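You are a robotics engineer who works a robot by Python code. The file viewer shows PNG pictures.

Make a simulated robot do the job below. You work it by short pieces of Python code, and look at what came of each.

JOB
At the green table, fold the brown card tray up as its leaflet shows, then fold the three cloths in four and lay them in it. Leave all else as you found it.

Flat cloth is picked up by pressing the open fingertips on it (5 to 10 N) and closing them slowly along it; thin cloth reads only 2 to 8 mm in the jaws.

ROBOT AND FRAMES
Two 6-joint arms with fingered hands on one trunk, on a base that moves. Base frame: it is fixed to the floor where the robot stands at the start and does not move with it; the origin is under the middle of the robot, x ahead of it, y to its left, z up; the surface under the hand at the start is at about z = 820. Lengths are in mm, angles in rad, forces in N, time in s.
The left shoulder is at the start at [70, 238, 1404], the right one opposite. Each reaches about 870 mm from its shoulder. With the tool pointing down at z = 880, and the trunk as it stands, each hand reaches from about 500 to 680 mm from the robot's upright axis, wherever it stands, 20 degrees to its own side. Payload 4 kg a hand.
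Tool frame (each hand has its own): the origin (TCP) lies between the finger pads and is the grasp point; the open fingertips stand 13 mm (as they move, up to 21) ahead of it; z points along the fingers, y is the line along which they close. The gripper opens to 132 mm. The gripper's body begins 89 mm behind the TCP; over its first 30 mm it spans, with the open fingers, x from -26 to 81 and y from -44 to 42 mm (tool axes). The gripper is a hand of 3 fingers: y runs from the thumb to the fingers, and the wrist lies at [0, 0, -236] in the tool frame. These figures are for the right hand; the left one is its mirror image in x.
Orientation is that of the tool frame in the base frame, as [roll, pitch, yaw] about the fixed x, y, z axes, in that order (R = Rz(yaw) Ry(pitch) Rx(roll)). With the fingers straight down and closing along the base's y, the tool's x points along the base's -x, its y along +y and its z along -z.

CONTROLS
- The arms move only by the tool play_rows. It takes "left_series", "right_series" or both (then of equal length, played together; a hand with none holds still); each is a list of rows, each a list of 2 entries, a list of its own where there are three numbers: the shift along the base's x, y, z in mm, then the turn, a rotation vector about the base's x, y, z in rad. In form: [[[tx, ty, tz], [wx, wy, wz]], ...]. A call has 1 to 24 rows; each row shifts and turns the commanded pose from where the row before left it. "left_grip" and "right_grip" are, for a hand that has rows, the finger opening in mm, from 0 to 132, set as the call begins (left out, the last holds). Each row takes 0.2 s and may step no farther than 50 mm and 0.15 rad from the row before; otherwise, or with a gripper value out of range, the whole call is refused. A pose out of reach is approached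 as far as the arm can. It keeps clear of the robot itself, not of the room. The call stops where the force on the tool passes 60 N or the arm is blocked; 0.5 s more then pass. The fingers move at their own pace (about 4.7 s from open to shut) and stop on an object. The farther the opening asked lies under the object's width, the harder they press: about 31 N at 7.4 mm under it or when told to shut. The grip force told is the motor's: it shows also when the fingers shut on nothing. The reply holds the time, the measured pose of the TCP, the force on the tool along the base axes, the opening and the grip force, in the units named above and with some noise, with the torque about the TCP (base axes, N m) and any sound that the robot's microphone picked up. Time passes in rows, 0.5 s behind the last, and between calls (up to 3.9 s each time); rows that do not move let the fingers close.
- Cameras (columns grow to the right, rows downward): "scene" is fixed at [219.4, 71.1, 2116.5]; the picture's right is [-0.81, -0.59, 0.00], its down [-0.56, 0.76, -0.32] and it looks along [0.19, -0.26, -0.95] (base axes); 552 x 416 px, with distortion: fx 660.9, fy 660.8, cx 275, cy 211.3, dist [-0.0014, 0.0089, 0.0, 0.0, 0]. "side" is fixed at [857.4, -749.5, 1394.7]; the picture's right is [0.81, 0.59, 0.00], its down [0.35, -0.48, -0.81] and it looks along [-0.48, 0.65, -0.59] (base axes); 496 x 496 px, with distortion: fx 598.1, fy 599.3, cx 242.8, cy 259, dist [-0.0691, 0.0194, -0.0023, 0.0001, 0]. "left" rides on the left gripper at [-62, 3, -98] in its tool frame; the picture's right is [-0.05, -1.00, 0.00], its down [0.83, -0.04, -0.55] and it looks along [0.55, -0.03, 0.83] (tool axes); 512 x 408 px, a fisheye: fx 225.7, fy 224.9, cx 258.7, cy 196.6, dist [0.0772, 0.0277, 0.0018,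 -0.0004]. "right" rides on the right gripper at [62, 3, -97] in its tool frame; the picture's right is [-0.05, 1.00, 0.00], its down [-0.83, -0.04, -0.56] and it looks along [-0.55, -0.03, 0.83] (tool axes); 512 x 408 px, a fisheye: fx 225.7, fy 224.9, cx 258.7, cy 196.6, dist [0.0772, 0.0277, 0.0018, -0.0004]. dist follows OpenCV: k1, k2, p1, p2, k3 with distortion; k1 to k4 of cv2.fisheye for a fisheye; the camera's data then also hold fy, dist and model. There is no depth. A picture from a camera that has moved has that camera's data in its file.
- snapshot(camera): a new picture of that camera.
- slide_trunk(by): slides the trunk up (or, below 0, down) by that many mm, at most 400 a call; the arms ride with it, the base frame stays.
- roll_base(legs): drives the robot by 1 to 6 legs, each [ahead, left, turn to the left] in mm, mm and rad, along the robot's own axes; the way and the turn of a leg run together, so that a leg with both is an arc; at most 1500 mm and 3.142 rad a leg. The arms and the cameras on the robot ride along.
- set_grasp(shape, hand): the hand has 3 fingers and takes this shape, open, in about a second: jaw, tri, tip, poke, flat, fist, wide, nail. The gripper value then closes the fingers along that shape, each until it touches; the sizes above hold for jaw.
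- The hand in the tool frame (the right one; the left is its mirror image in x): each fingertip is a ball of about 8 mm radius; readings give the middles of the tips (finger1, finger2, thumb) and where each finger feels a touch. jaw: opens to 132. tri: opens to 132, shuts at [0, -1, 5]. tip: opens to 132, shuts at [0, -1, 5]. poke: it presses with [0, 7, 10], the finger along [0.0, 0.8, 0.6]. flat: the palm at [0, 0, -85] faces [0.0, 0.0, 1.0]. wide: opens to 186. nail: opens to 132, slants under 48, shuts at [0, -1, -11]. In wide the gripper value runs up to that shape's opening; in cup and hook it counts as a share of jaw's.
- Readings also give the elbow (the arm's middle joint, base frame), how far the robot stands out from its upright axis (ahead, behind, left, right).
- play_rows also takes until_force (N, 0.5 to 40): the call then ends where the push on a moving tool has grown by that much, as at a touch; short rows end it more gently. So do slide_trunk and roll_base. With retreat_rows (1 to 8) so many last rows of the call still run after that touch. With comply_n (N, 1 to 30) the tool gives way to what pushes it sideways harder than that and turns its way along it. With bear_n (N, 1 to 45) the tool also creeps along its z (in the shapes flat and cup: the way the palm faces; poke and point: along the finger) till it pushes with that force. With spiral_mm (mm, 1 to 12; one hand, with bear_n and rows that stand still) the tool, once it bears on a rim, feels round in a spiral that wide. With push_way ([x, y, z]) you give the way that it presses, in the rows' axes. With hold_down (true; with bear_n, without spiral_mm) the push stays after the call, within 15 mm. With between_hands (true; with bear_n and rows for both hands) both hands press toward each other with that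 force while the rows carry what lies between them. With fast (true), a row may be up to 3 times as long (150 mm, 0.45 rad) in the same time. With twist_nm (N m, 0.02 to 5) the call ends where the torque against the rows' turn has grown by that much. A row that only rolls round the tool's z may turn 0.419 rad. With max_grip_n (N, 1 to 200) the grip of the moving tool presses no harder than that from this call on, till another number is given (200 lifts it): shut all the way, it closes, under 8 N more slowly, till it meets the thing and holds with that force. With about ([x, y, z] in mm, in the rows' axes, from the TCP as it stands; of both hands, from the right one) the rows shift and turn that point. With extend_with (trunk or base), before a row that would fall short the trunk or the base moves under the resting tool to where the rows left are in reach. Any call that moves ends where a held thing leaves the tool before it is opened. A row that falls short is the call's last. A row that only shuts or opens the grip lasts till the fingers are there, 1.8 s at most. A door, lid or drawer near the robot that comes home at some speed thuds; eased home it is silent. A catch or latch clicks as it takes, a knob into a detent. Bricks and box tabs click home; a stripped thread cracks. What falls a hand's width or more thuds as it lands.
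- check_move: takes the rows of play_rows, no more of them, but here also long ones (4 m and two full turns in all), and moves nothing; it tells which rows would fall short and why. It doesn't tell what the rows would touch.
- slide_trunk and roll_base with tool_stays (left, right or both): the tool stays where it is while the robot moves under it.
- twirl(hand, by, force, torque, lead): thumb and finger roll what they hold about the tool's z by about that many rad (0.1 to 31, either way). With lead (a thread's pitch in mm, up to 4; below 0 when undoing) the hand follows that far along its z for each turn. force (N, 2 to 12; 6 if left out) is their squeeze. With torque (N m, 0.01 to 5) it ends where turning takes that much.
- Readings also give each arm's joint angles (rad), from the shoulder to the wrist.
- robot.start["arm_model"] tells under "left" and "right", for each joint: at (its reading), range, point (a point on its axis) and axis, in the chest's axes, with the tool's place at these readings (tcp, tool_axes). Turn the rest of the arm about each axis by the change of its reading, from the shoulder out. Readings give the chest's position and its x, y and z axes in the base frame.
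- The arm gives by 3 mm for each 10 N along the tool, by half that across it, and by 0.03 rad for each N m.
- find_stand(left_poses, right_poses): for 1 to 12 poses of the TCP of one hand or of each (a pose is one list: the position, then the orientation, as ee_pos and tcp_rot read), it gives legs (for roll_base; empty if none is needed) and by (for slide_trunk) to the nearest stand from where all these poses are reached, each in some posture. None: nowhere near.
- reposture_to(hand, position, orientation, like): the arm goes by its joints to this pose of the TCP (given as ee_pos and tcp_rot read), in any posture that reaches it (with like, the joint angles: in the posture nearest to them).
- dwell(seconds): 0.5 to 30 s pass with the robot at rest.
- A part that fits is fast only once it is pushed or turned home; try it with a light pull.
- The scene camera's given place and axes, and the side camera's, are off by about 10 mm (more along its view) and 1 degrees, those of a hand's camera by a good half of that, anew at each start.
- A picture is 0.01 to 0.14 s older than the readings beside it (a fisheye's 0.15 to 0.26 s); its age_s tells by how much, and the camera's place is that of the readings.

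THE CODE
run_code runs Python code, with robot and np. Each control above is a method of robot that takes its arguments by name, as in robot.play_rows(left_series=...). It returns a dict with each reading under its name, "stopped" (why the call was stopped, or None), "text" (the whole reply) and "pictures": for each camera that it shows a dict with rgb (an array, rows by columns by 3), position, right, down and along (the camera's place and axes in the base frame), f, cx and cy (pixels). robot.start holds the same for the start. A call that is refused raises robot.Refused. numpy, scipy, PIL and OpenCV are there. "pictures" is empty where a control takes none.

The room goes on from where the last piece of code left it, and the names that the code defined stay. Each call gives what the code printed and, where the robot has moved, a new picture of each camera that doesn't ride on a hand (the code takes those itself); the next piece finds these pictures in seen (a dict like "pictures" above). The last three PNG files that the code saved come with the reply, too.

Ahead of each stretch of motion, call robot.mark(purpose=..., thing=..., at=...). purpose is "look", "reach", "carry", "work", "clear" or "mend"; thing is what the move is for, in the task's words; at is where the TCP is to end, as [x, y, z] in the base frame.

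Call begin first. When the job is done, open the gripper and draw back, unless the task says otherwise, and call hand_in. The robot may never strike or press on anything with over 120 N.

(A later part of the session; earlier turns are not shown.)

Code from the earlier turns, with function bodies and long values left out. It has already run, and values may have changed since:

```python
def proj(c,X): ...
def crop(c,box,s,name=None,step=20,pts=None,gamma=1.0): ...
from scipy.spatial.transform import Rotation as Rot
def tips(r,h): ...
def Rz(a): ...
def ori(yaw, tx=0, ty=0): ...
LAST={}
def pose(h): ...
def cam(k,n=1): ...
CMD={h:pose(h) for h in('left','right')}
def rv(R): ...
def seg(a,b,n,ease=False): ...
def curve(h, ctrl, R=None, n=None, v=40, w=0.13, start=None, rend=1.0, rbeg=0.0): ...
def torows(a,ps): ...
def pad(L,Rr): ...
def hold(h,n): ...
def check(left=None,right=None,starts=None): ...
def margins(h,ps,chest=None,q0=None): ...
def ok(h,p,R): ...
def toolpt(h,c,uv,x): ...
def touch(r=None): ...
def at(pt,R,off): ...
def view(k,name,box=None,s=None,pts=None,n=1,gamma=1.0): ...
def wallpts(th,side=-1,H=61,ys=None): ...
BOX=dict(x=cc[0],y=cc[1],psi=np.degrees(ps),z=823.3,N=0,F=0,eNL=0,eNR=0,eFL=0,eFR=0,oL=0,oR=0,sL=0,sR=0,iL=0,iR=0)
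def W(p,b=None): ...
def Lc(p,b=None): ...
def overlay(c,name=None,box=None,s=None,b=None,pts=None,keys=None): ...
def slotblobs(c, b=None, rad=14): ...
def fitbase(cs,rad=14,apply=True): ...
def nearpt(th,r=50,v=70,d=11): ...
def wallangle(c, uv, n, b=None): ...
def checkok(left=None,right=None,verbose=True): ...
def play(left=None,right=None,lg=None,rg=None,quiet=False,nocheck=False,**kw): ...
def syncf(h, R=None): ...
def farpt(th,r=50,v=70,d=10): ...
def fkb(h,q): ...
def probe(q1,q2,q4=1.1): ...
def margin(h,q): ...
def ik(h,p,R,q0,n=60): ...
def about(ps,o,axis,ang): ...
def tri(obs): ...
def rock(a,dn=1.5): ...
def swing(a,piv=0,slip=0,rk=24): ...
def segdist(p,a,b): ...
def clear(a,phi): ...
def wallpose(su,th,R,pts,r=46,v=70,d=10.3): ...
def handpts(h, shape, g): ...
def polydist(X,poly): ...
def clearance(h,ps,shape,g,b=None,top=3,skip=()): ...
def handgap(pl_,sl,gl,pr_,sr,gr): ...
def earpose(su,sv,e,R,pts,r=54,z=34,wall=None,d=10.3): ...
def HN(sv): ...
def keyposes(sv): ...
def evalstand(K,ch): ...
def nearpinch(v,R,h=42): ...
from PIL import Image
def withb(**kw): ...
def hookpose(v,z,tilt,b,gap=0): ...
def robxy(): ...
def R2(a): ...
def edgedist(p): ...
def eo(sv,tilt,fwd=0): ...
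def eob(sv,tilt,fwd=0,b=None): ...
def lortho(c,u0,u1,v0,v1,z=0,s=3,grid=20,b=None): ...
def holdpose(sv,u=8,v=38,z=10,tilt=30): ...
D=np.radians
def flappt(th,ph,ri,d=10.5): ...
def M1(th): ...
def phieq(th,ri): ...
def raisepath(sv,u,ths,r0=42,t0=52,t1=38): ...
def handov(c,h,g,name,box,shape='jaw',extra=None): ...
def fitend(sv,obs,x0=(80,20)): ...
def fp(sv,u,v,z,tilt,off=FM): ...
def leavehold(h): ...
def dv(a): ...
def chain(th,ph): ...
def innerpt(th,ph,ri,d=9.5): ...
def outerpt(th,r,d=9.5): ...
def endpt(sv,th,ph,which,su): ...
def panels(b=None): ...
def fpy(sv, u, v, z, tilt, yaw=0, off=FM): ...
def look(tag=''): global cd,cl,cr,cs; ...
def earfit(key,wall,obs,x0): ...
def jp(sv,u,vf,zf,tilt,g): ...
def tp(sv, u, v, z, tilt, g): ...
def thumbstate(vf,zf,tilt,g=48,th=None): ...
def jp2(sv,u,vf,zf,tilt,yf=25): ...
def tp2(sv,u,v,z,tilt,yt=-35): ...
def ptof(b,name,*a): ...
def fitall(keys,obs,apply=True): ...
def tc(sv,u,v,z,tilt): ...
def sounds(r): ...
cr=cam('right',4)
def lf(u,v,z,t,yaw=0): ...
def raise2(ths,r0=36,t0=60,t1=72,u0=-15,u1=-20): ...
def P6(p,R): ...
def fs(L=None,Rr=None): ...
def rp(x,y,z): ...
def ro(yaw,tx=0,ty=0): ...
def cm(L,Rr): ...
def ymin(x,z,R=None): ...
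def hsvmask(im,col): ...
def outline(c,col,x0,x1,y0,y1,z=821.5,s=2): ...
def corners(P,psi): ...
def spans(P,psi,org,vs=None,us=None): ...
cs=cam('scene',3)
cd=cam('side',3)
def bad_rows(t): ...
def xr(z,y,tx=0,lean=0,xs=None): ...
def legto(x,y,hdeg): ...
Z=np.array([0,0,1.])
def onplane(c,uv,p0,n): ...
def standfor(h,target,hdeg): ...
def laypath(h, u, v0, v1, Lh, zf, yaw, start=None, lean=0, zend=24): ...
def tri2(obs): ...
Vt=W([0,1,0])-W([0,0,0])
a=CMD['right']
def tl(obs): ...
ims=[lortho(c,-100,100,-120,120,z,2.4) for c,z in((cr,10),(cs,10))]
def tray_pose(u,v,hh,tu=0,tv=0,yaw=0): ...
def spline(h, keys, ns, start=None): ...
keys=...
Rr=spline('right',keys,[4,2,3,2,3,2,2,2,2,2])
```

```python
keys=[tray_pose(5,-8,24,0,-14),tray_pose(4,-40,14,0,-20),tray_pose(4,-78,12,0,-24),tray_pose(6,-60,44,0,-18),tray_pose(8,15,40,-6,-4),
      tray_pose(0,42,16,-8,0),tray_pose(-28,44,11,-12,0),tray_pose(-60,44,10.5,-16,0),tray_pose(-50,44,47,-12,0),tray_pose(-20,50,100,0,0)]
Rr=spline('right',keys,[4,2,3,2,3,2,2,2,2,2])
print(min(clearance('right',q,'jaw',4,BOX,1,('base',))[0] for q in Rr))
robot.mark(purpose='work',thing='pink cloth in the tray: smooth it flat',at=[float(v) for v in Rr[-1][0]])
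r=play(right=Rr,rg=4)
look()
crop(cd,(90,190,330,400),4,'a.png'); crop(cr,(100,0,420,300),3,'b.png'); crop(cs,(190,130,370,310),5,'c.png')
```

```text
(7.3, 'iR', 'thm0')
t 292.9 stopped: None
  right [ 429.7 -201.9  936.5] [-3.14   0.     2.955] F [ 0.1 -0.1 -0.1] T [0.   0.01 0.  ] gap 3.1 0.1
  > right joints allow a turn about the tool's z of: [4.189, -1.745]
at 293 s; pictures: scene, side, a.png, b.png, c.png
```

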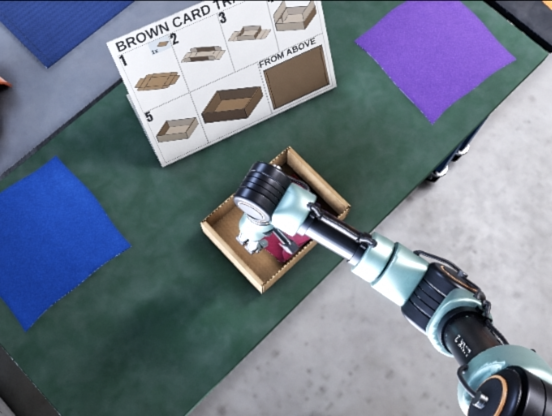

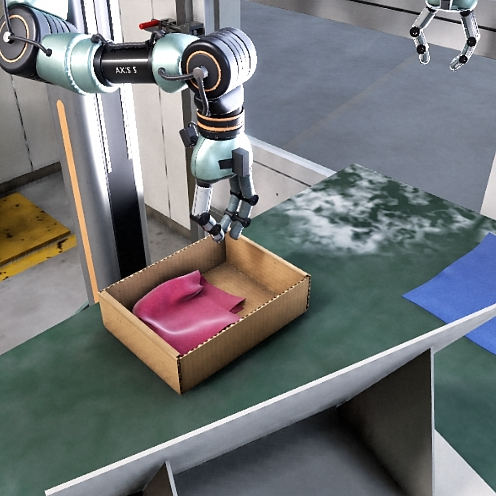

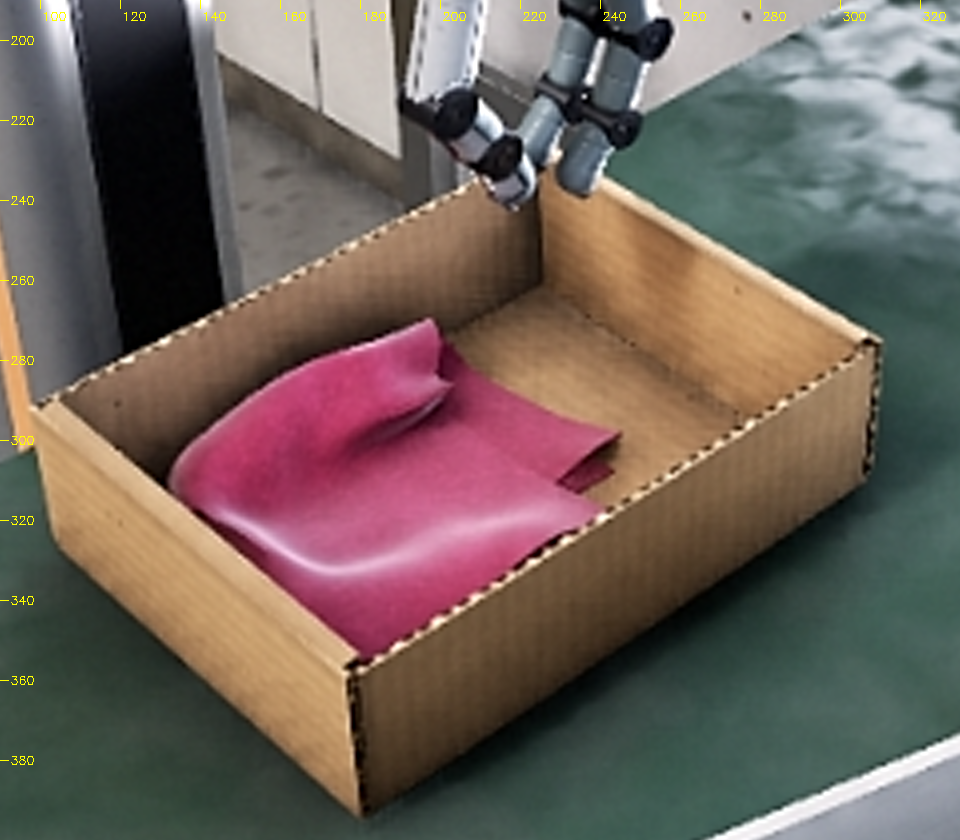

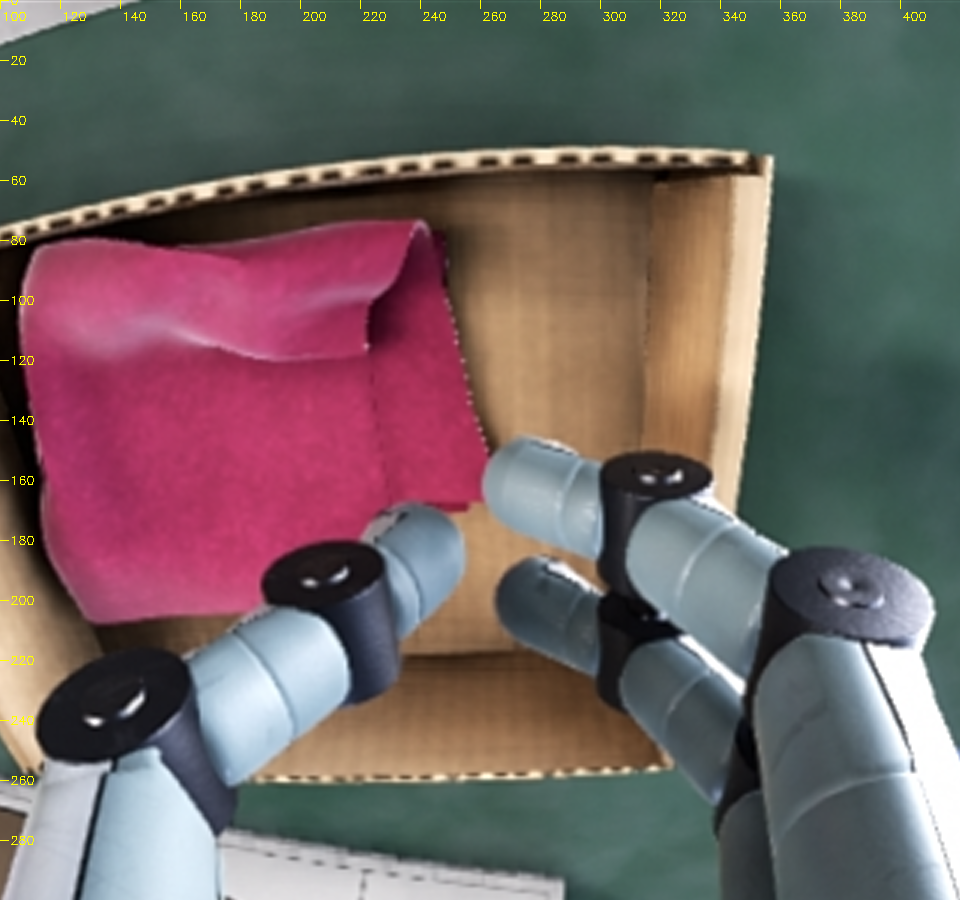

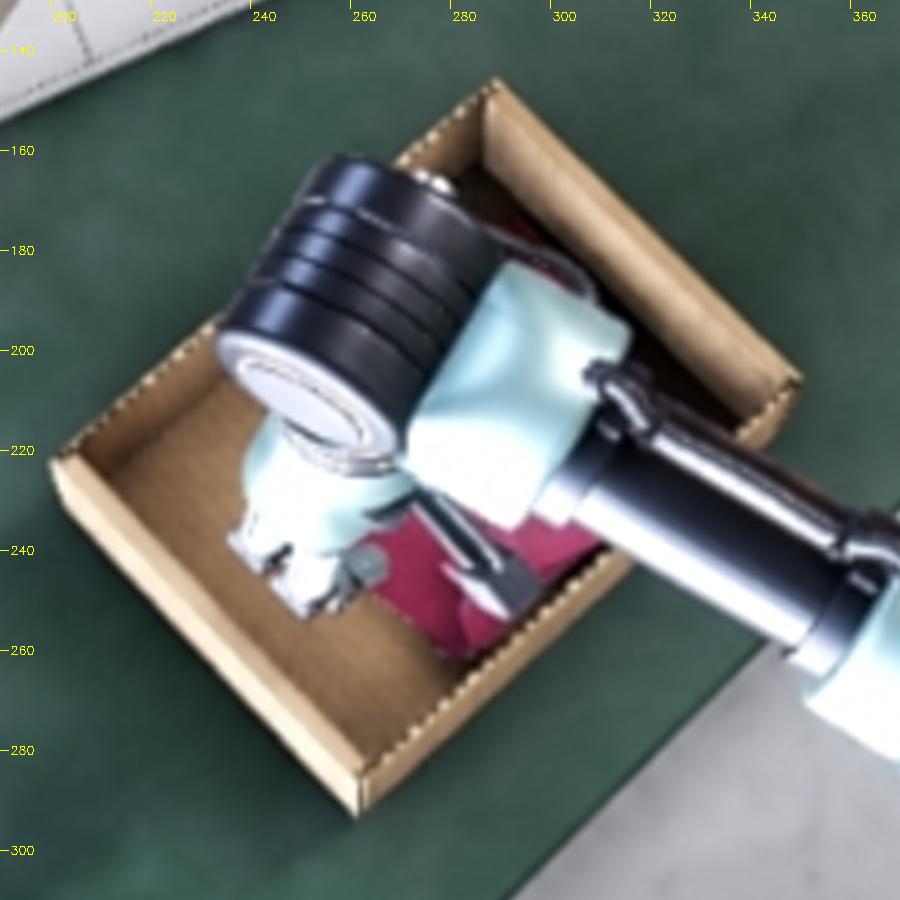

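```python
cr=cam('right',3); cd=cam('side',3)
ims=[lortho(c,-100,100,-120,120,z,3.5) for c,z in((cr,6),)]
Image.fromarray(np.hstack(ims)).save('a.png')
crop(cd,(125,255,265,365),8,'b.png',step=10,gamma=0.8)
crop(cr,(95,60,275,220),6,'c.png',step=10,gamma=0.8)
print('near free corner',tl([(cd,(198.5,270)),(cr,(240,73.5))]))
print('pleat end',tl([(cd,(202.5,285.5)),(cr,(222,118))]))
print('lower far corner',tl([(cd,(245.5,299)),(cr,(262,166))]))
```

```text
near free corner (array([-70.,  39.,  22.]), [[-0.4, 0.0], [0.7, 0.5]])
pleat end (array([-36.,  19.,  22.]), [[0.3, -0.0], [-0.5, -0.3]])
lower far corner (array([19., 52.,  9.]), [[-1.5, 0.5], [2.0, 1.2]])
at 293 s; pictures: a.png, b.png, c.png
```

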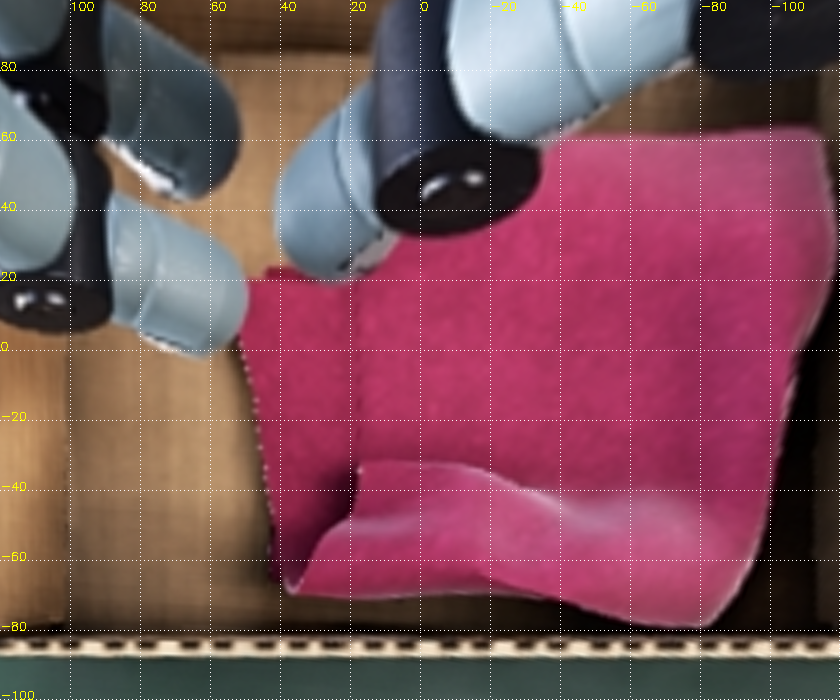

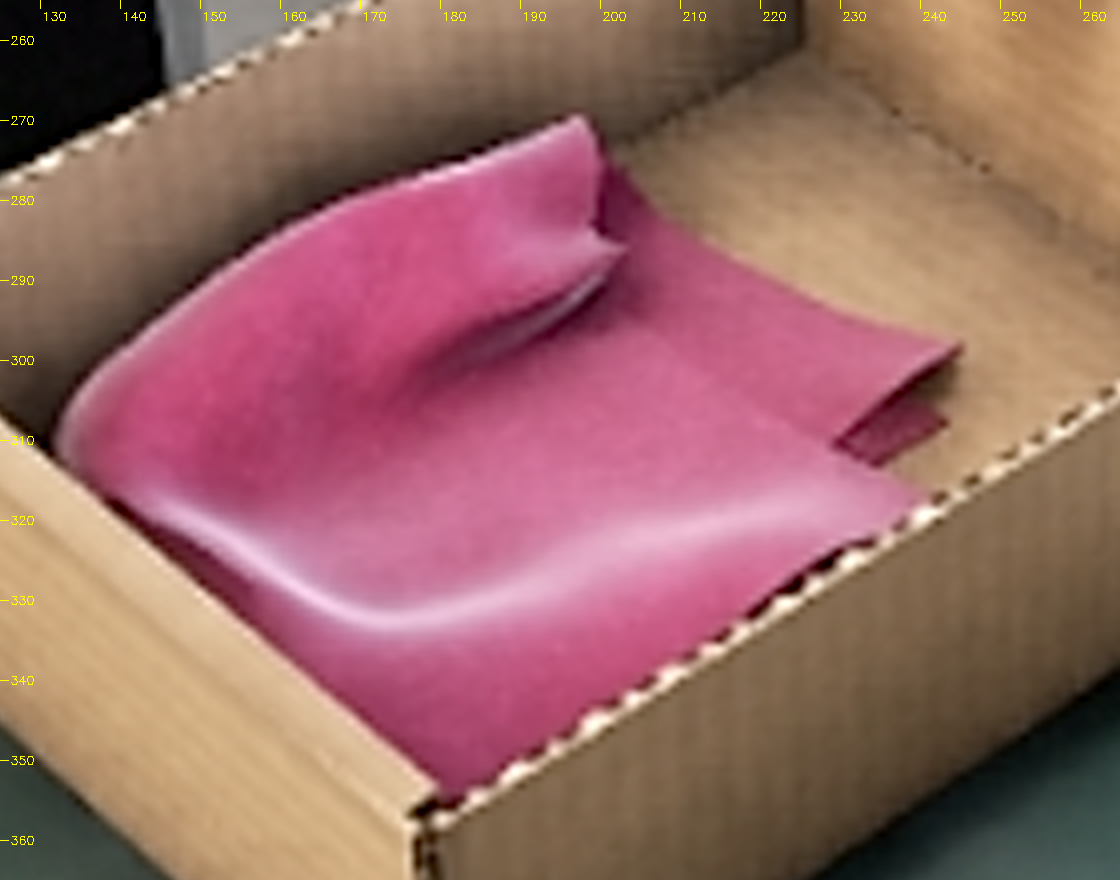

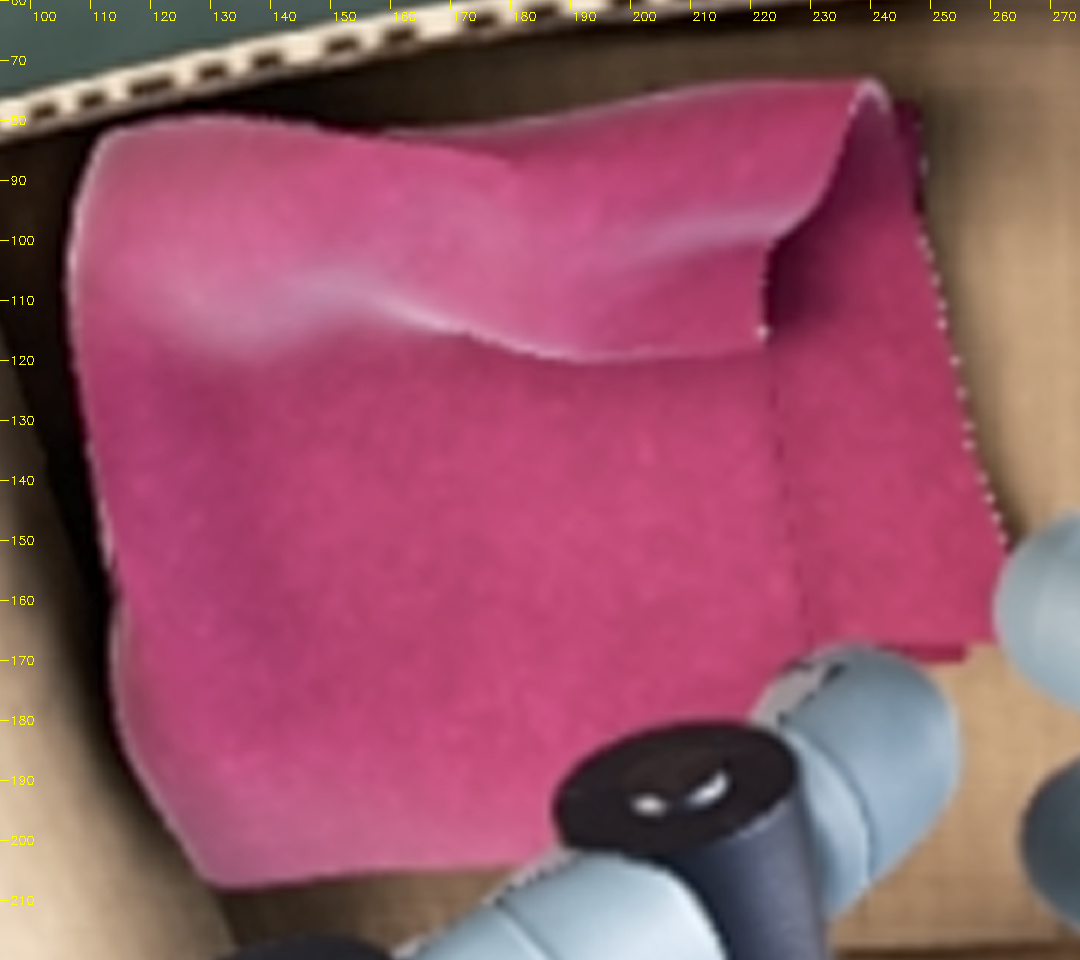

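```python
PB=D(BOX['psi'])
RC=Rz(PB)@ori(-90,0.2,0)
pp=W([-13,37,0]); pp[2]=823.3+15
app=curve('right',[pp+Z*60,pp+Z*14],RC,rend=0.85,w=0.15)+[(pp+Z*5,RC),(pp+Z*1,RC)]
print(len(app),min(clearance('right',q,'jaw',26,BOX,1,('base',))[0] for q in app))
a=(pp,RC)
RH=Rz(D(-8))@ori(-90,22,22)
lift=spline('right',[(pp+[3,-25,130],Rz(PB)@ori(-90,8,8)),(pp+[15,-5,255],Rz(PB)@ori(-90,20,15)),(np.array([495,-70,1135.]),RH)],[5,4,5],start=a)
RE=Rz(D(-6))@ori(-90,12,30)
lay=spline('right',[(np.array([497,-58,1075.]),RH),(np.array([503,10,1010.]),Rz(D(-7))@ori(-90,18,26)),(np.array([520,188,848.]),RE)],[3,4,10],start=lift[-1])
for nm,x in(('app',app),('lift',app[-1:]+lift),('lay',lift[-1:]+lay)):
    print(nm,bad_rows(cm(None,x)))
print([handgap(pose('left'),'jaw',40,q,'jaw',3)[0] for q in lay])
```

```text
15 (6.2, 'table', 'thd0')
app {'left': ([], ''), 'right': ([], '')}
lift {'left': ([], ''), 'right': ([], '')}
lay {'left': ([], ''), 'right': ([], '')}
[311.2, 303.4, 293.7, 281.4, 265.8, 249.3, 234.3, 224.1, 211.5, 198.0, 185.5, 175.5, 168.9, 166.2, 164.6, 155.6, 150.5]
at 293 s; pictures: scene, side
```

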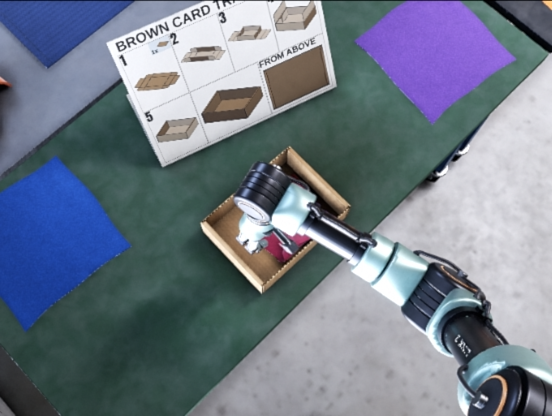

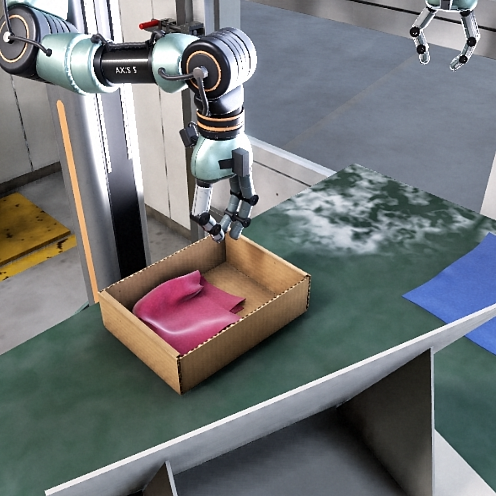

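```python
robot.mark(purpose='mend',thing='pink cloth: take it out again by its free end, to refold it',at=[float(v) for v in pp])
app=curve('right',[pp+Z*60,pp+Z*16],RC,rend=0.9,w=0.15,n=12)
r=play(right=app,rg=26)
look()
Image.fromarray(lortho(cr,-100,100,-120,120,4,3.5)).save('a.png')
crop(cr,(100,0,420,300),3,'b.png',gamma=0.8)
crop(cs,(190,130,370,310),5,'c.png',gamma=0.8)
print([np.round(Lc(t)) for t in tips(LAST,'right')])
```

```text
t 295.9 stopped: None
  right [ 435.3 -215.5  855. ] [3.14  0.005 1.387] F [-0.2  0.   0.2] T [-0.01 -0.03 -0.01] gap 24.9 0.0
  > right joints allow a turn about the tool's z of: [2.793, -3.142]
[array([ 7., 50., 27.]), array([ 8., 25., 27.]), array([-35.,  38.,  28.])]
at 296 s; pictures: scene, side, a.png, b.png, c.png
```

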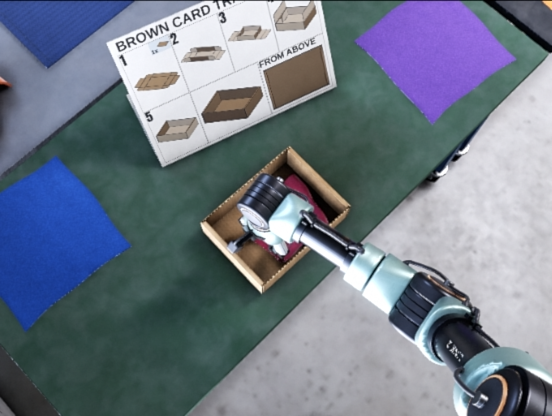

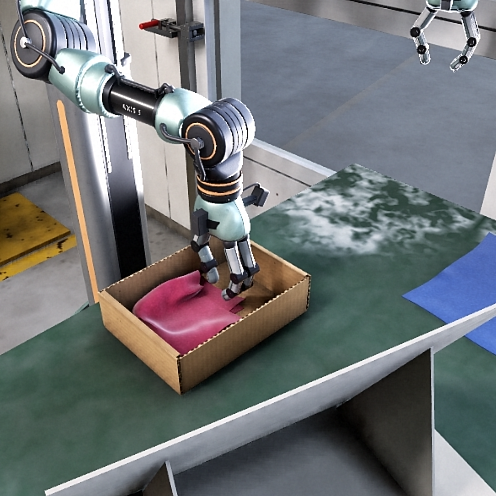

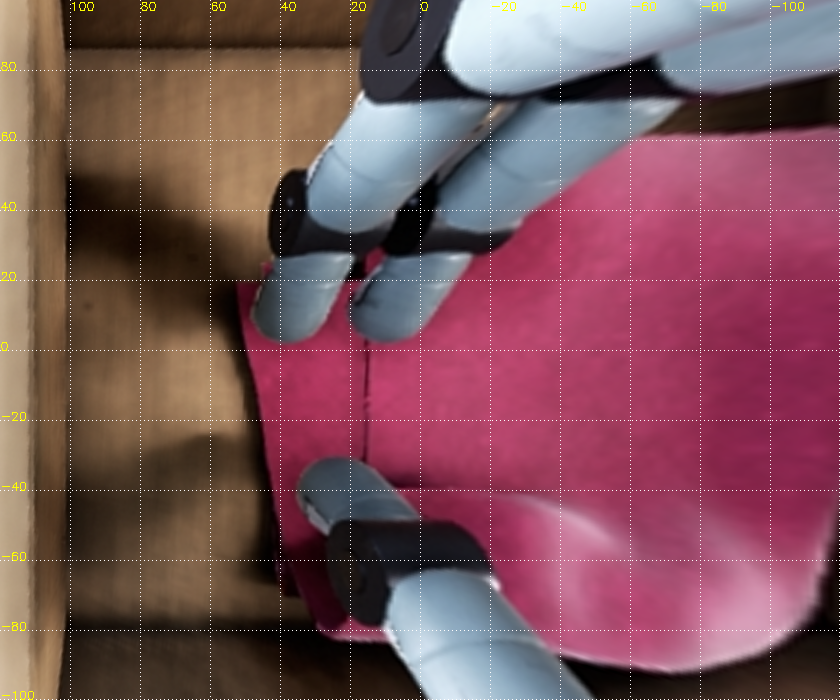

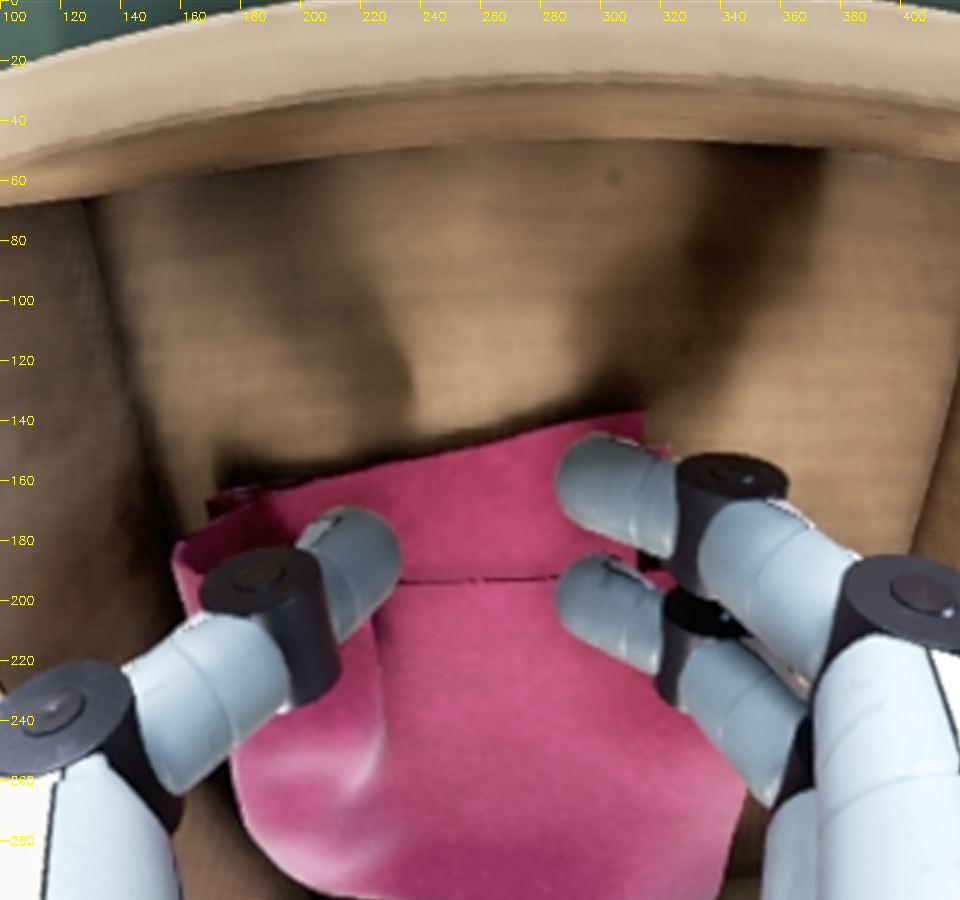

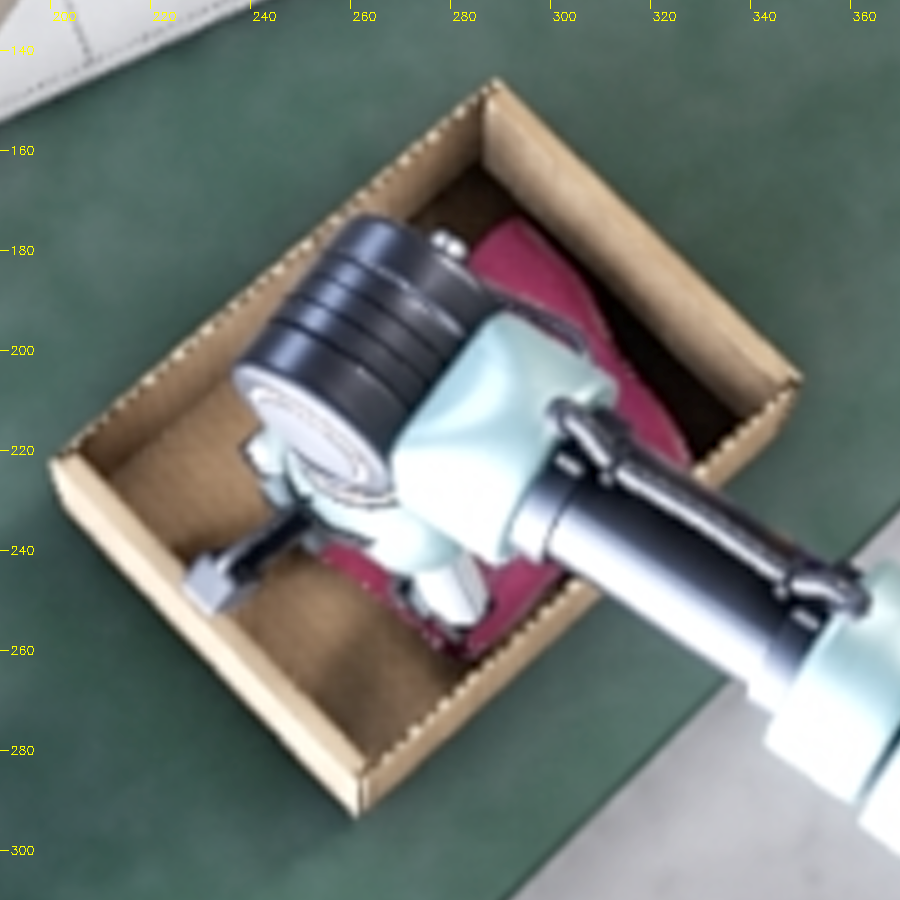

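```python
pp=W([-13,35.7,0]); pp[2]=823.3+16.5
r=play(right=[(pp+Z*6,RC),(pp,RC)],quiet=True)
r=play(right=hold('right',3),bear_n=8)
r=play(right=hold('right',6),rg=0,bear_n=8,max_grip_n=15)
print(LAST['right_fingertips'])
look()
crop(cr,(100,40,420,300),3,'b.png',gamma=0.8); crop(cd,(125,235,285,365),6,'a.png',step=10,gamma=0.8)
```

```text
t 297.7 stopped: None
  right [ 435.4 -217.   839.8] [3.138 0.005 1.387] F [-0.4  0.3  6.7] T [-0.03  0.02 -0.01] gap 26.5 0.1
  > right joints allow a turn about the tool's z of: [2.793, -3.142]
t 300.4 stopped: None
  right [ 434.8 -216.3  838.5] [3.14  0.005 1.387] F [-1.6  0.5  9.7] T [0.03 0.09 0.01] gap 0.4 14.8
  > right joints allow a turn about the tool's z of: [2.793, -3.142]
[[11.8, 3.1, 5.5], [-12.0, 3.5, 3.2], [0.1, -8.4, 2.7]]
at 300 s; pictures: scene, side, b.png, a.png
```

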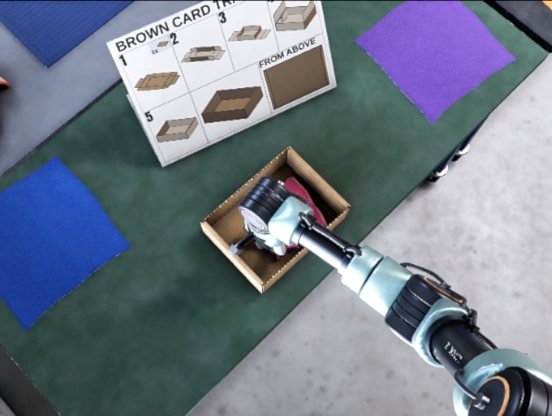

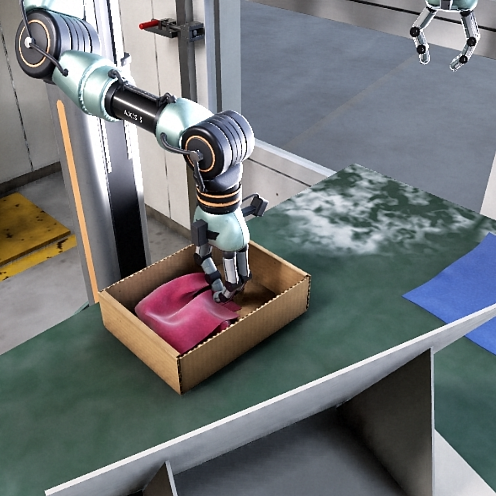

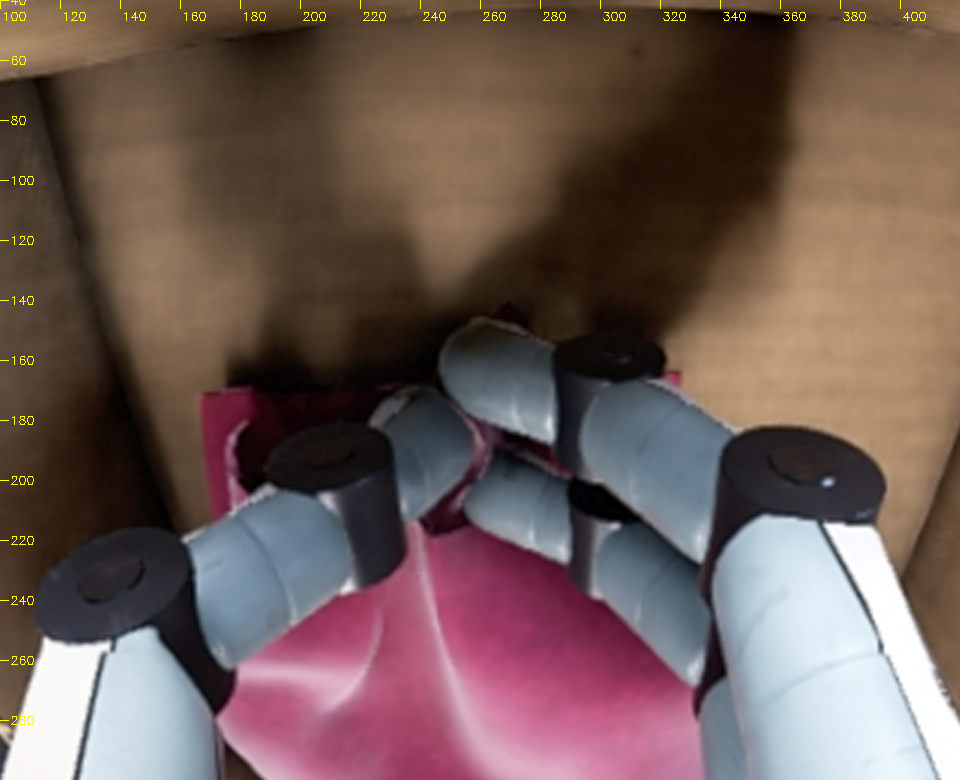

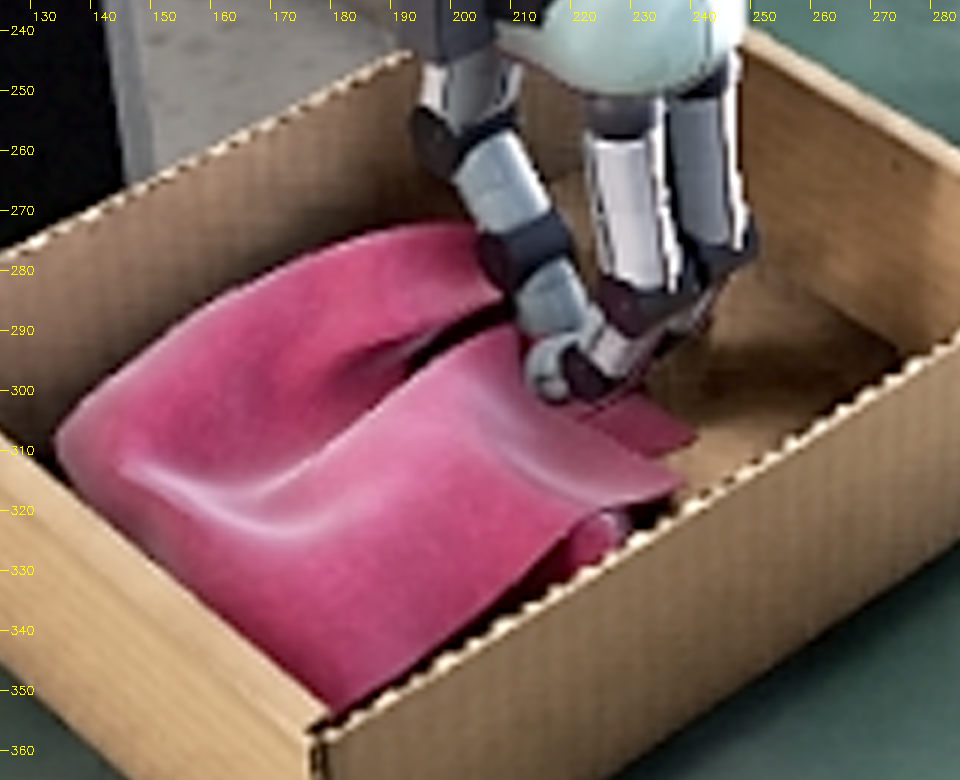

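```python
p,R=pose('right'); CMD['right']=(p-Z*5,RC)
Rr=spline('right',[(p+Z*45+Vt*6,Rz(PB)@ori(-90,3,3))],[4])
r=play(right=Rr)
print(LAST['right_fingertips'])
look()
crop(cr,(100,40,420,300),3,'b.png',gamma=0.8); crop(cd,(125,215,285,365),6,'a.png',step=10,gamma=0.8)
```

```text
t 301.6 stopped: None
  right [ 435.3 -211.1  884.9] [ 3.094 -0.045  1.389] F [-0.2  0.  -0.1] T [ 0.   -0.03  0.  ] gap 0.0 15.0
  > right joints allow a turn about the tool's z of: [2.618, -3.142]
[[11.8, 3.1, 5.5], [-12.0, 4.5, 3.7], [0.1, -8.4, 2.7]]
at 302 s; pictures: scene, side, b.png, a.png
```

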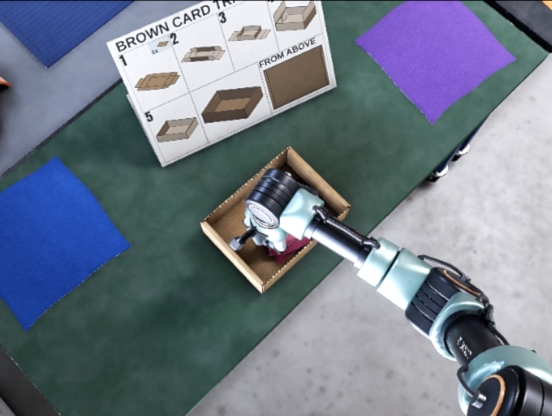

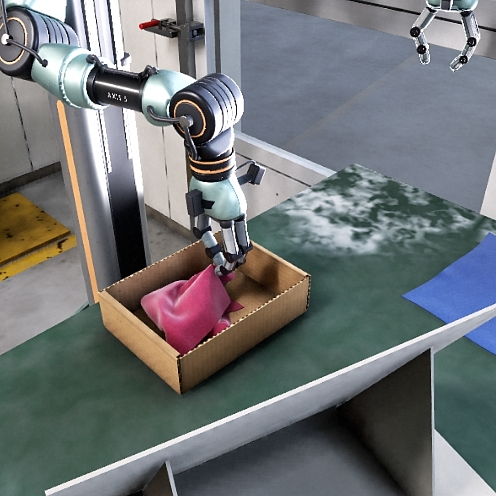

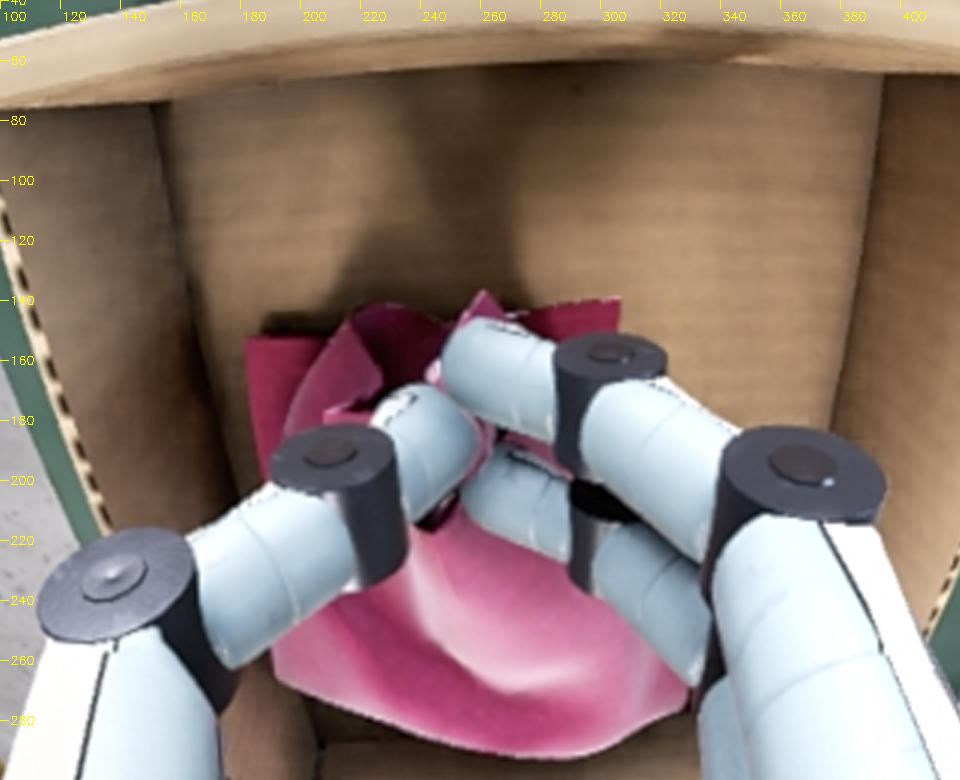

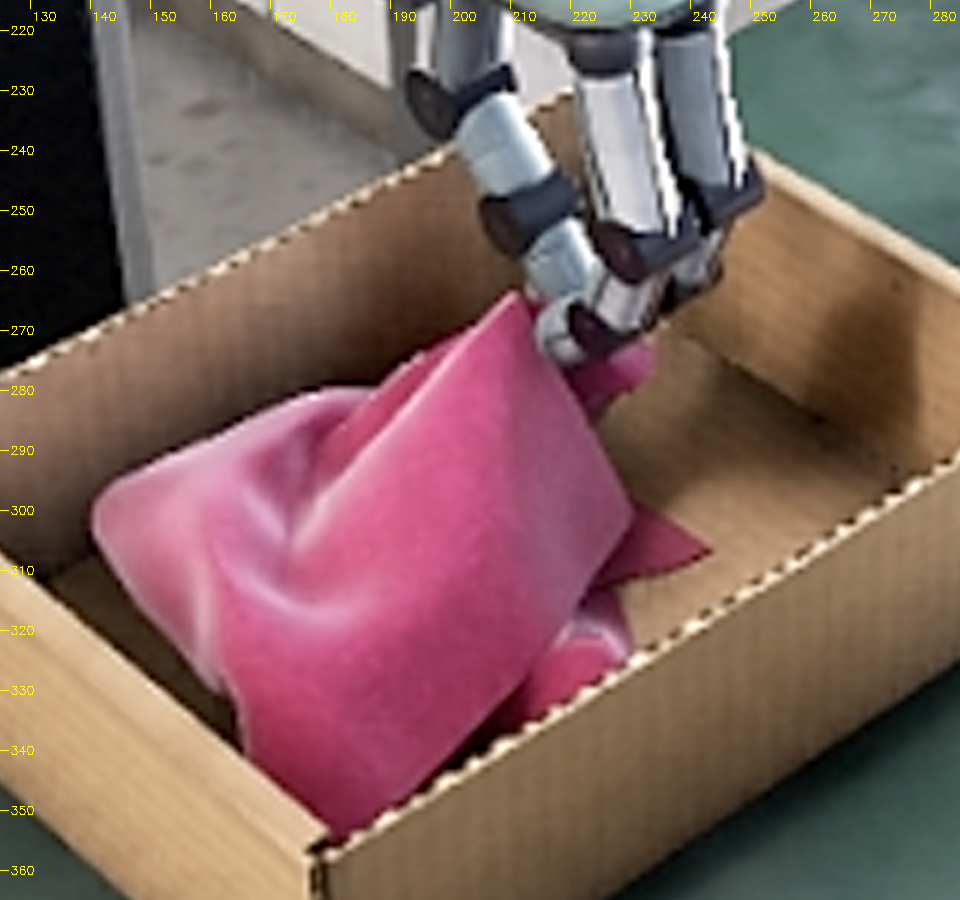

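```python
p=CMD['right'][0]
RH=Rz(D(-8))@ori(-90,28,25)
Rr=spline('right',[(np.array([440,-215,1010.]),Rz(PB)@ori(-90,12,10)),(np.array([458,-180,1140.]),Rz(PB)@ori(-90,24,18)),(np.array([505,-20,1185.]),RH)],[5,5,6])
print([handgap(pose('left'),'jaw',40,q,'jaw',3)[0] for q in Rr][-3:])
robot.mark(purpose='mend',thing='pink cloth: lift it out and let it hang open',at=[505,-20,1185])
r=play(right=Rr)
look()
crop(cd,(220,0,460,290),3.5,'a.png'); crop(cr,(60,0,460,400),2.2,'b.png'); crop(cs,(0,150,300,416),3,'c.png')
```

```text
[322.3, 296.9, 280.1]
t 305.5 stopped: None
  right [ 504.6  -21.  1187.2] [ 2.653 -0.381  1.525] F [-0.6 -0.5 -0.6] T [ 0.08 -0.12  0.01] gap 0.0 14.7
  > right joints allow a turn about the tool's z of: [2.443, -3.491]
at 307 s; pictures: scene, side, a.png, b.png, c.png
```

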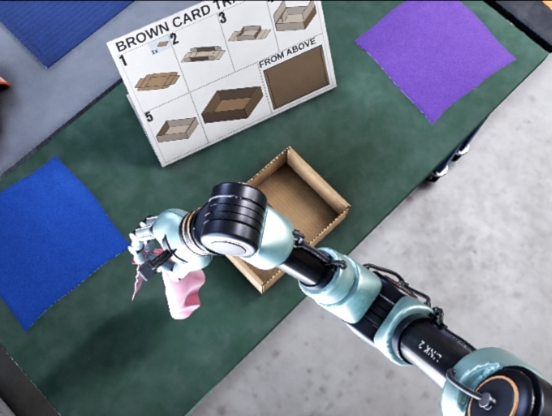

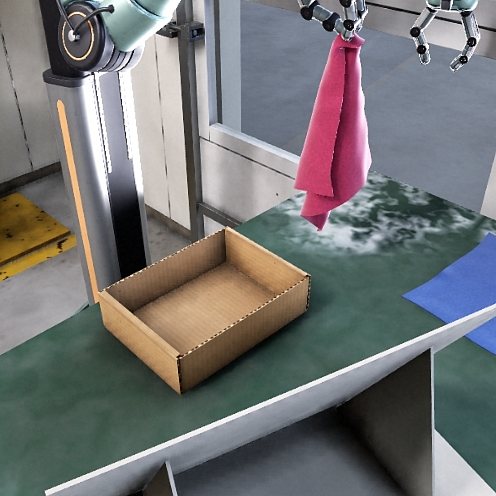

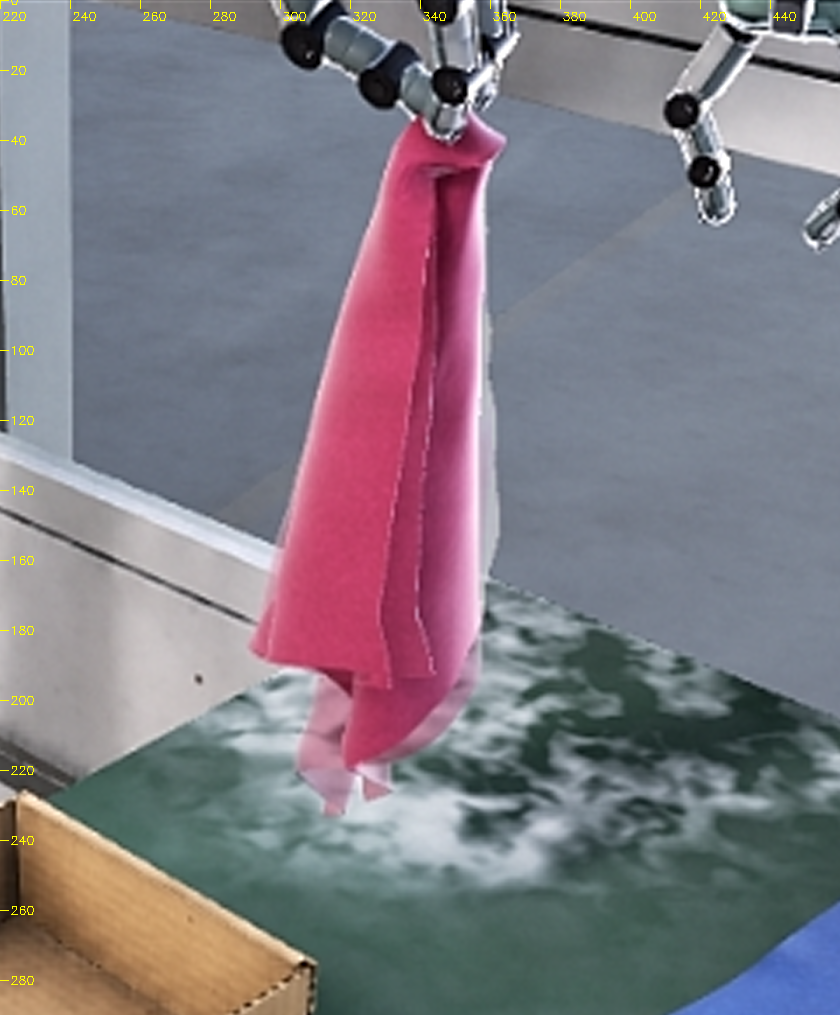

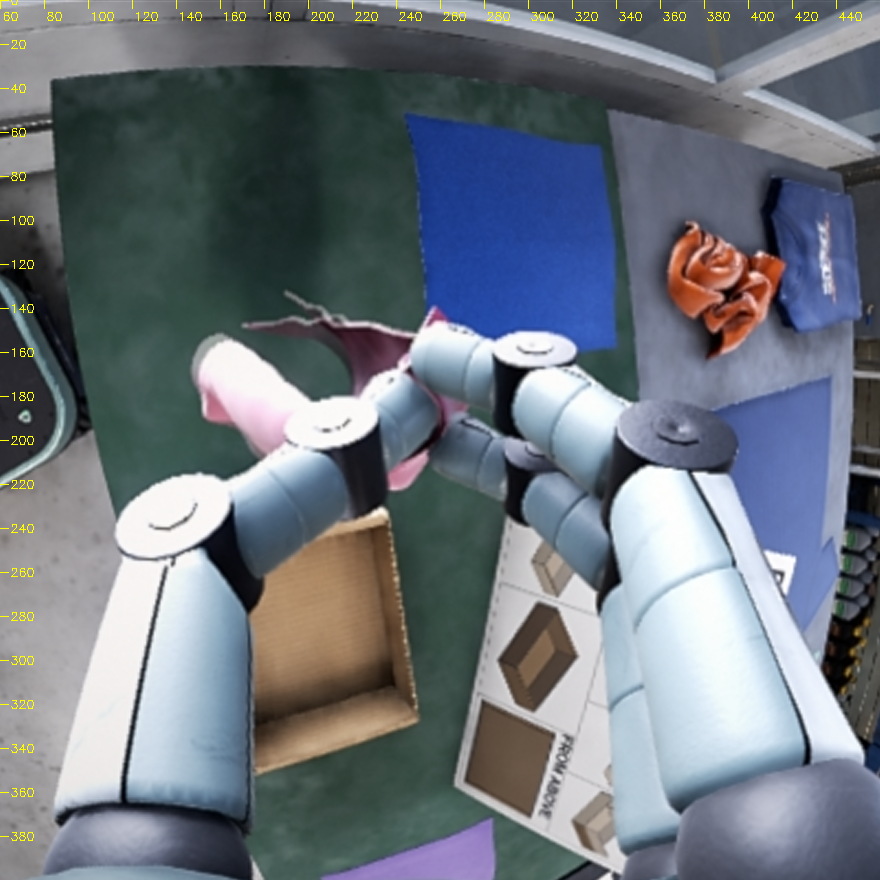

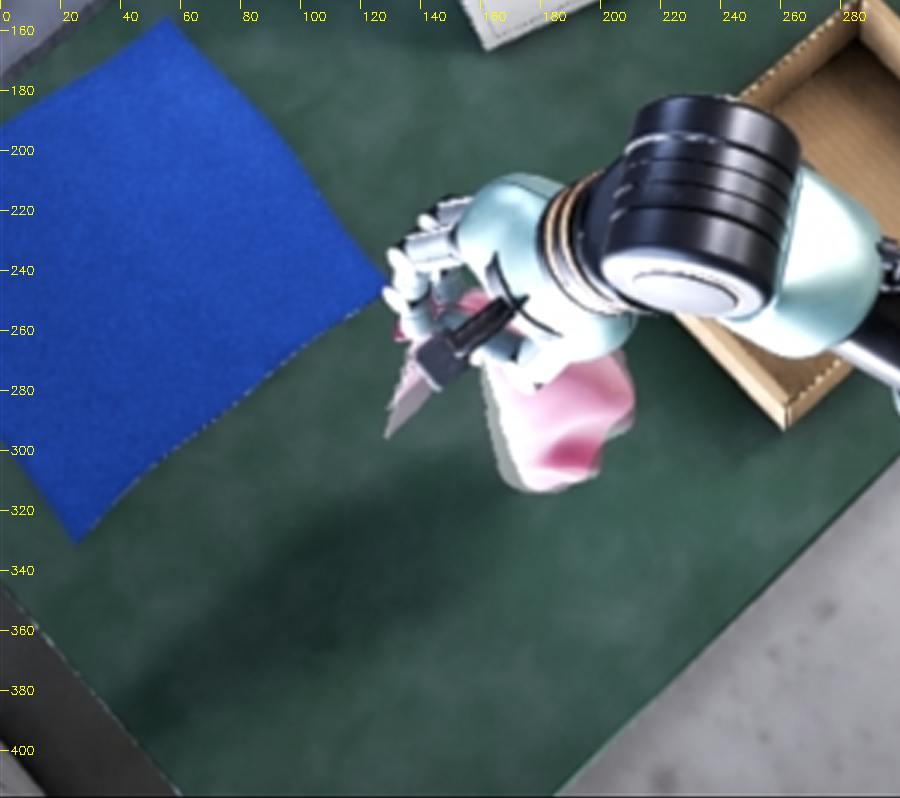

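```python
cd=cam('side',1); cs=cam('scene',1); cr=cam('right',1); cl=cam('left',1)
crop(cd,(270,10,400,250),4.2,'a.png',step=10,gamma=0.9); crop(cr,(130,100,300,250),6,'b.png',step=10,gamma=1.5); crop(cs,(110,220,230,330),8,'c.png',step=10,gamma=1.5)
```

```text
at 311 s; pictures: a.png, b.png, c.png
```

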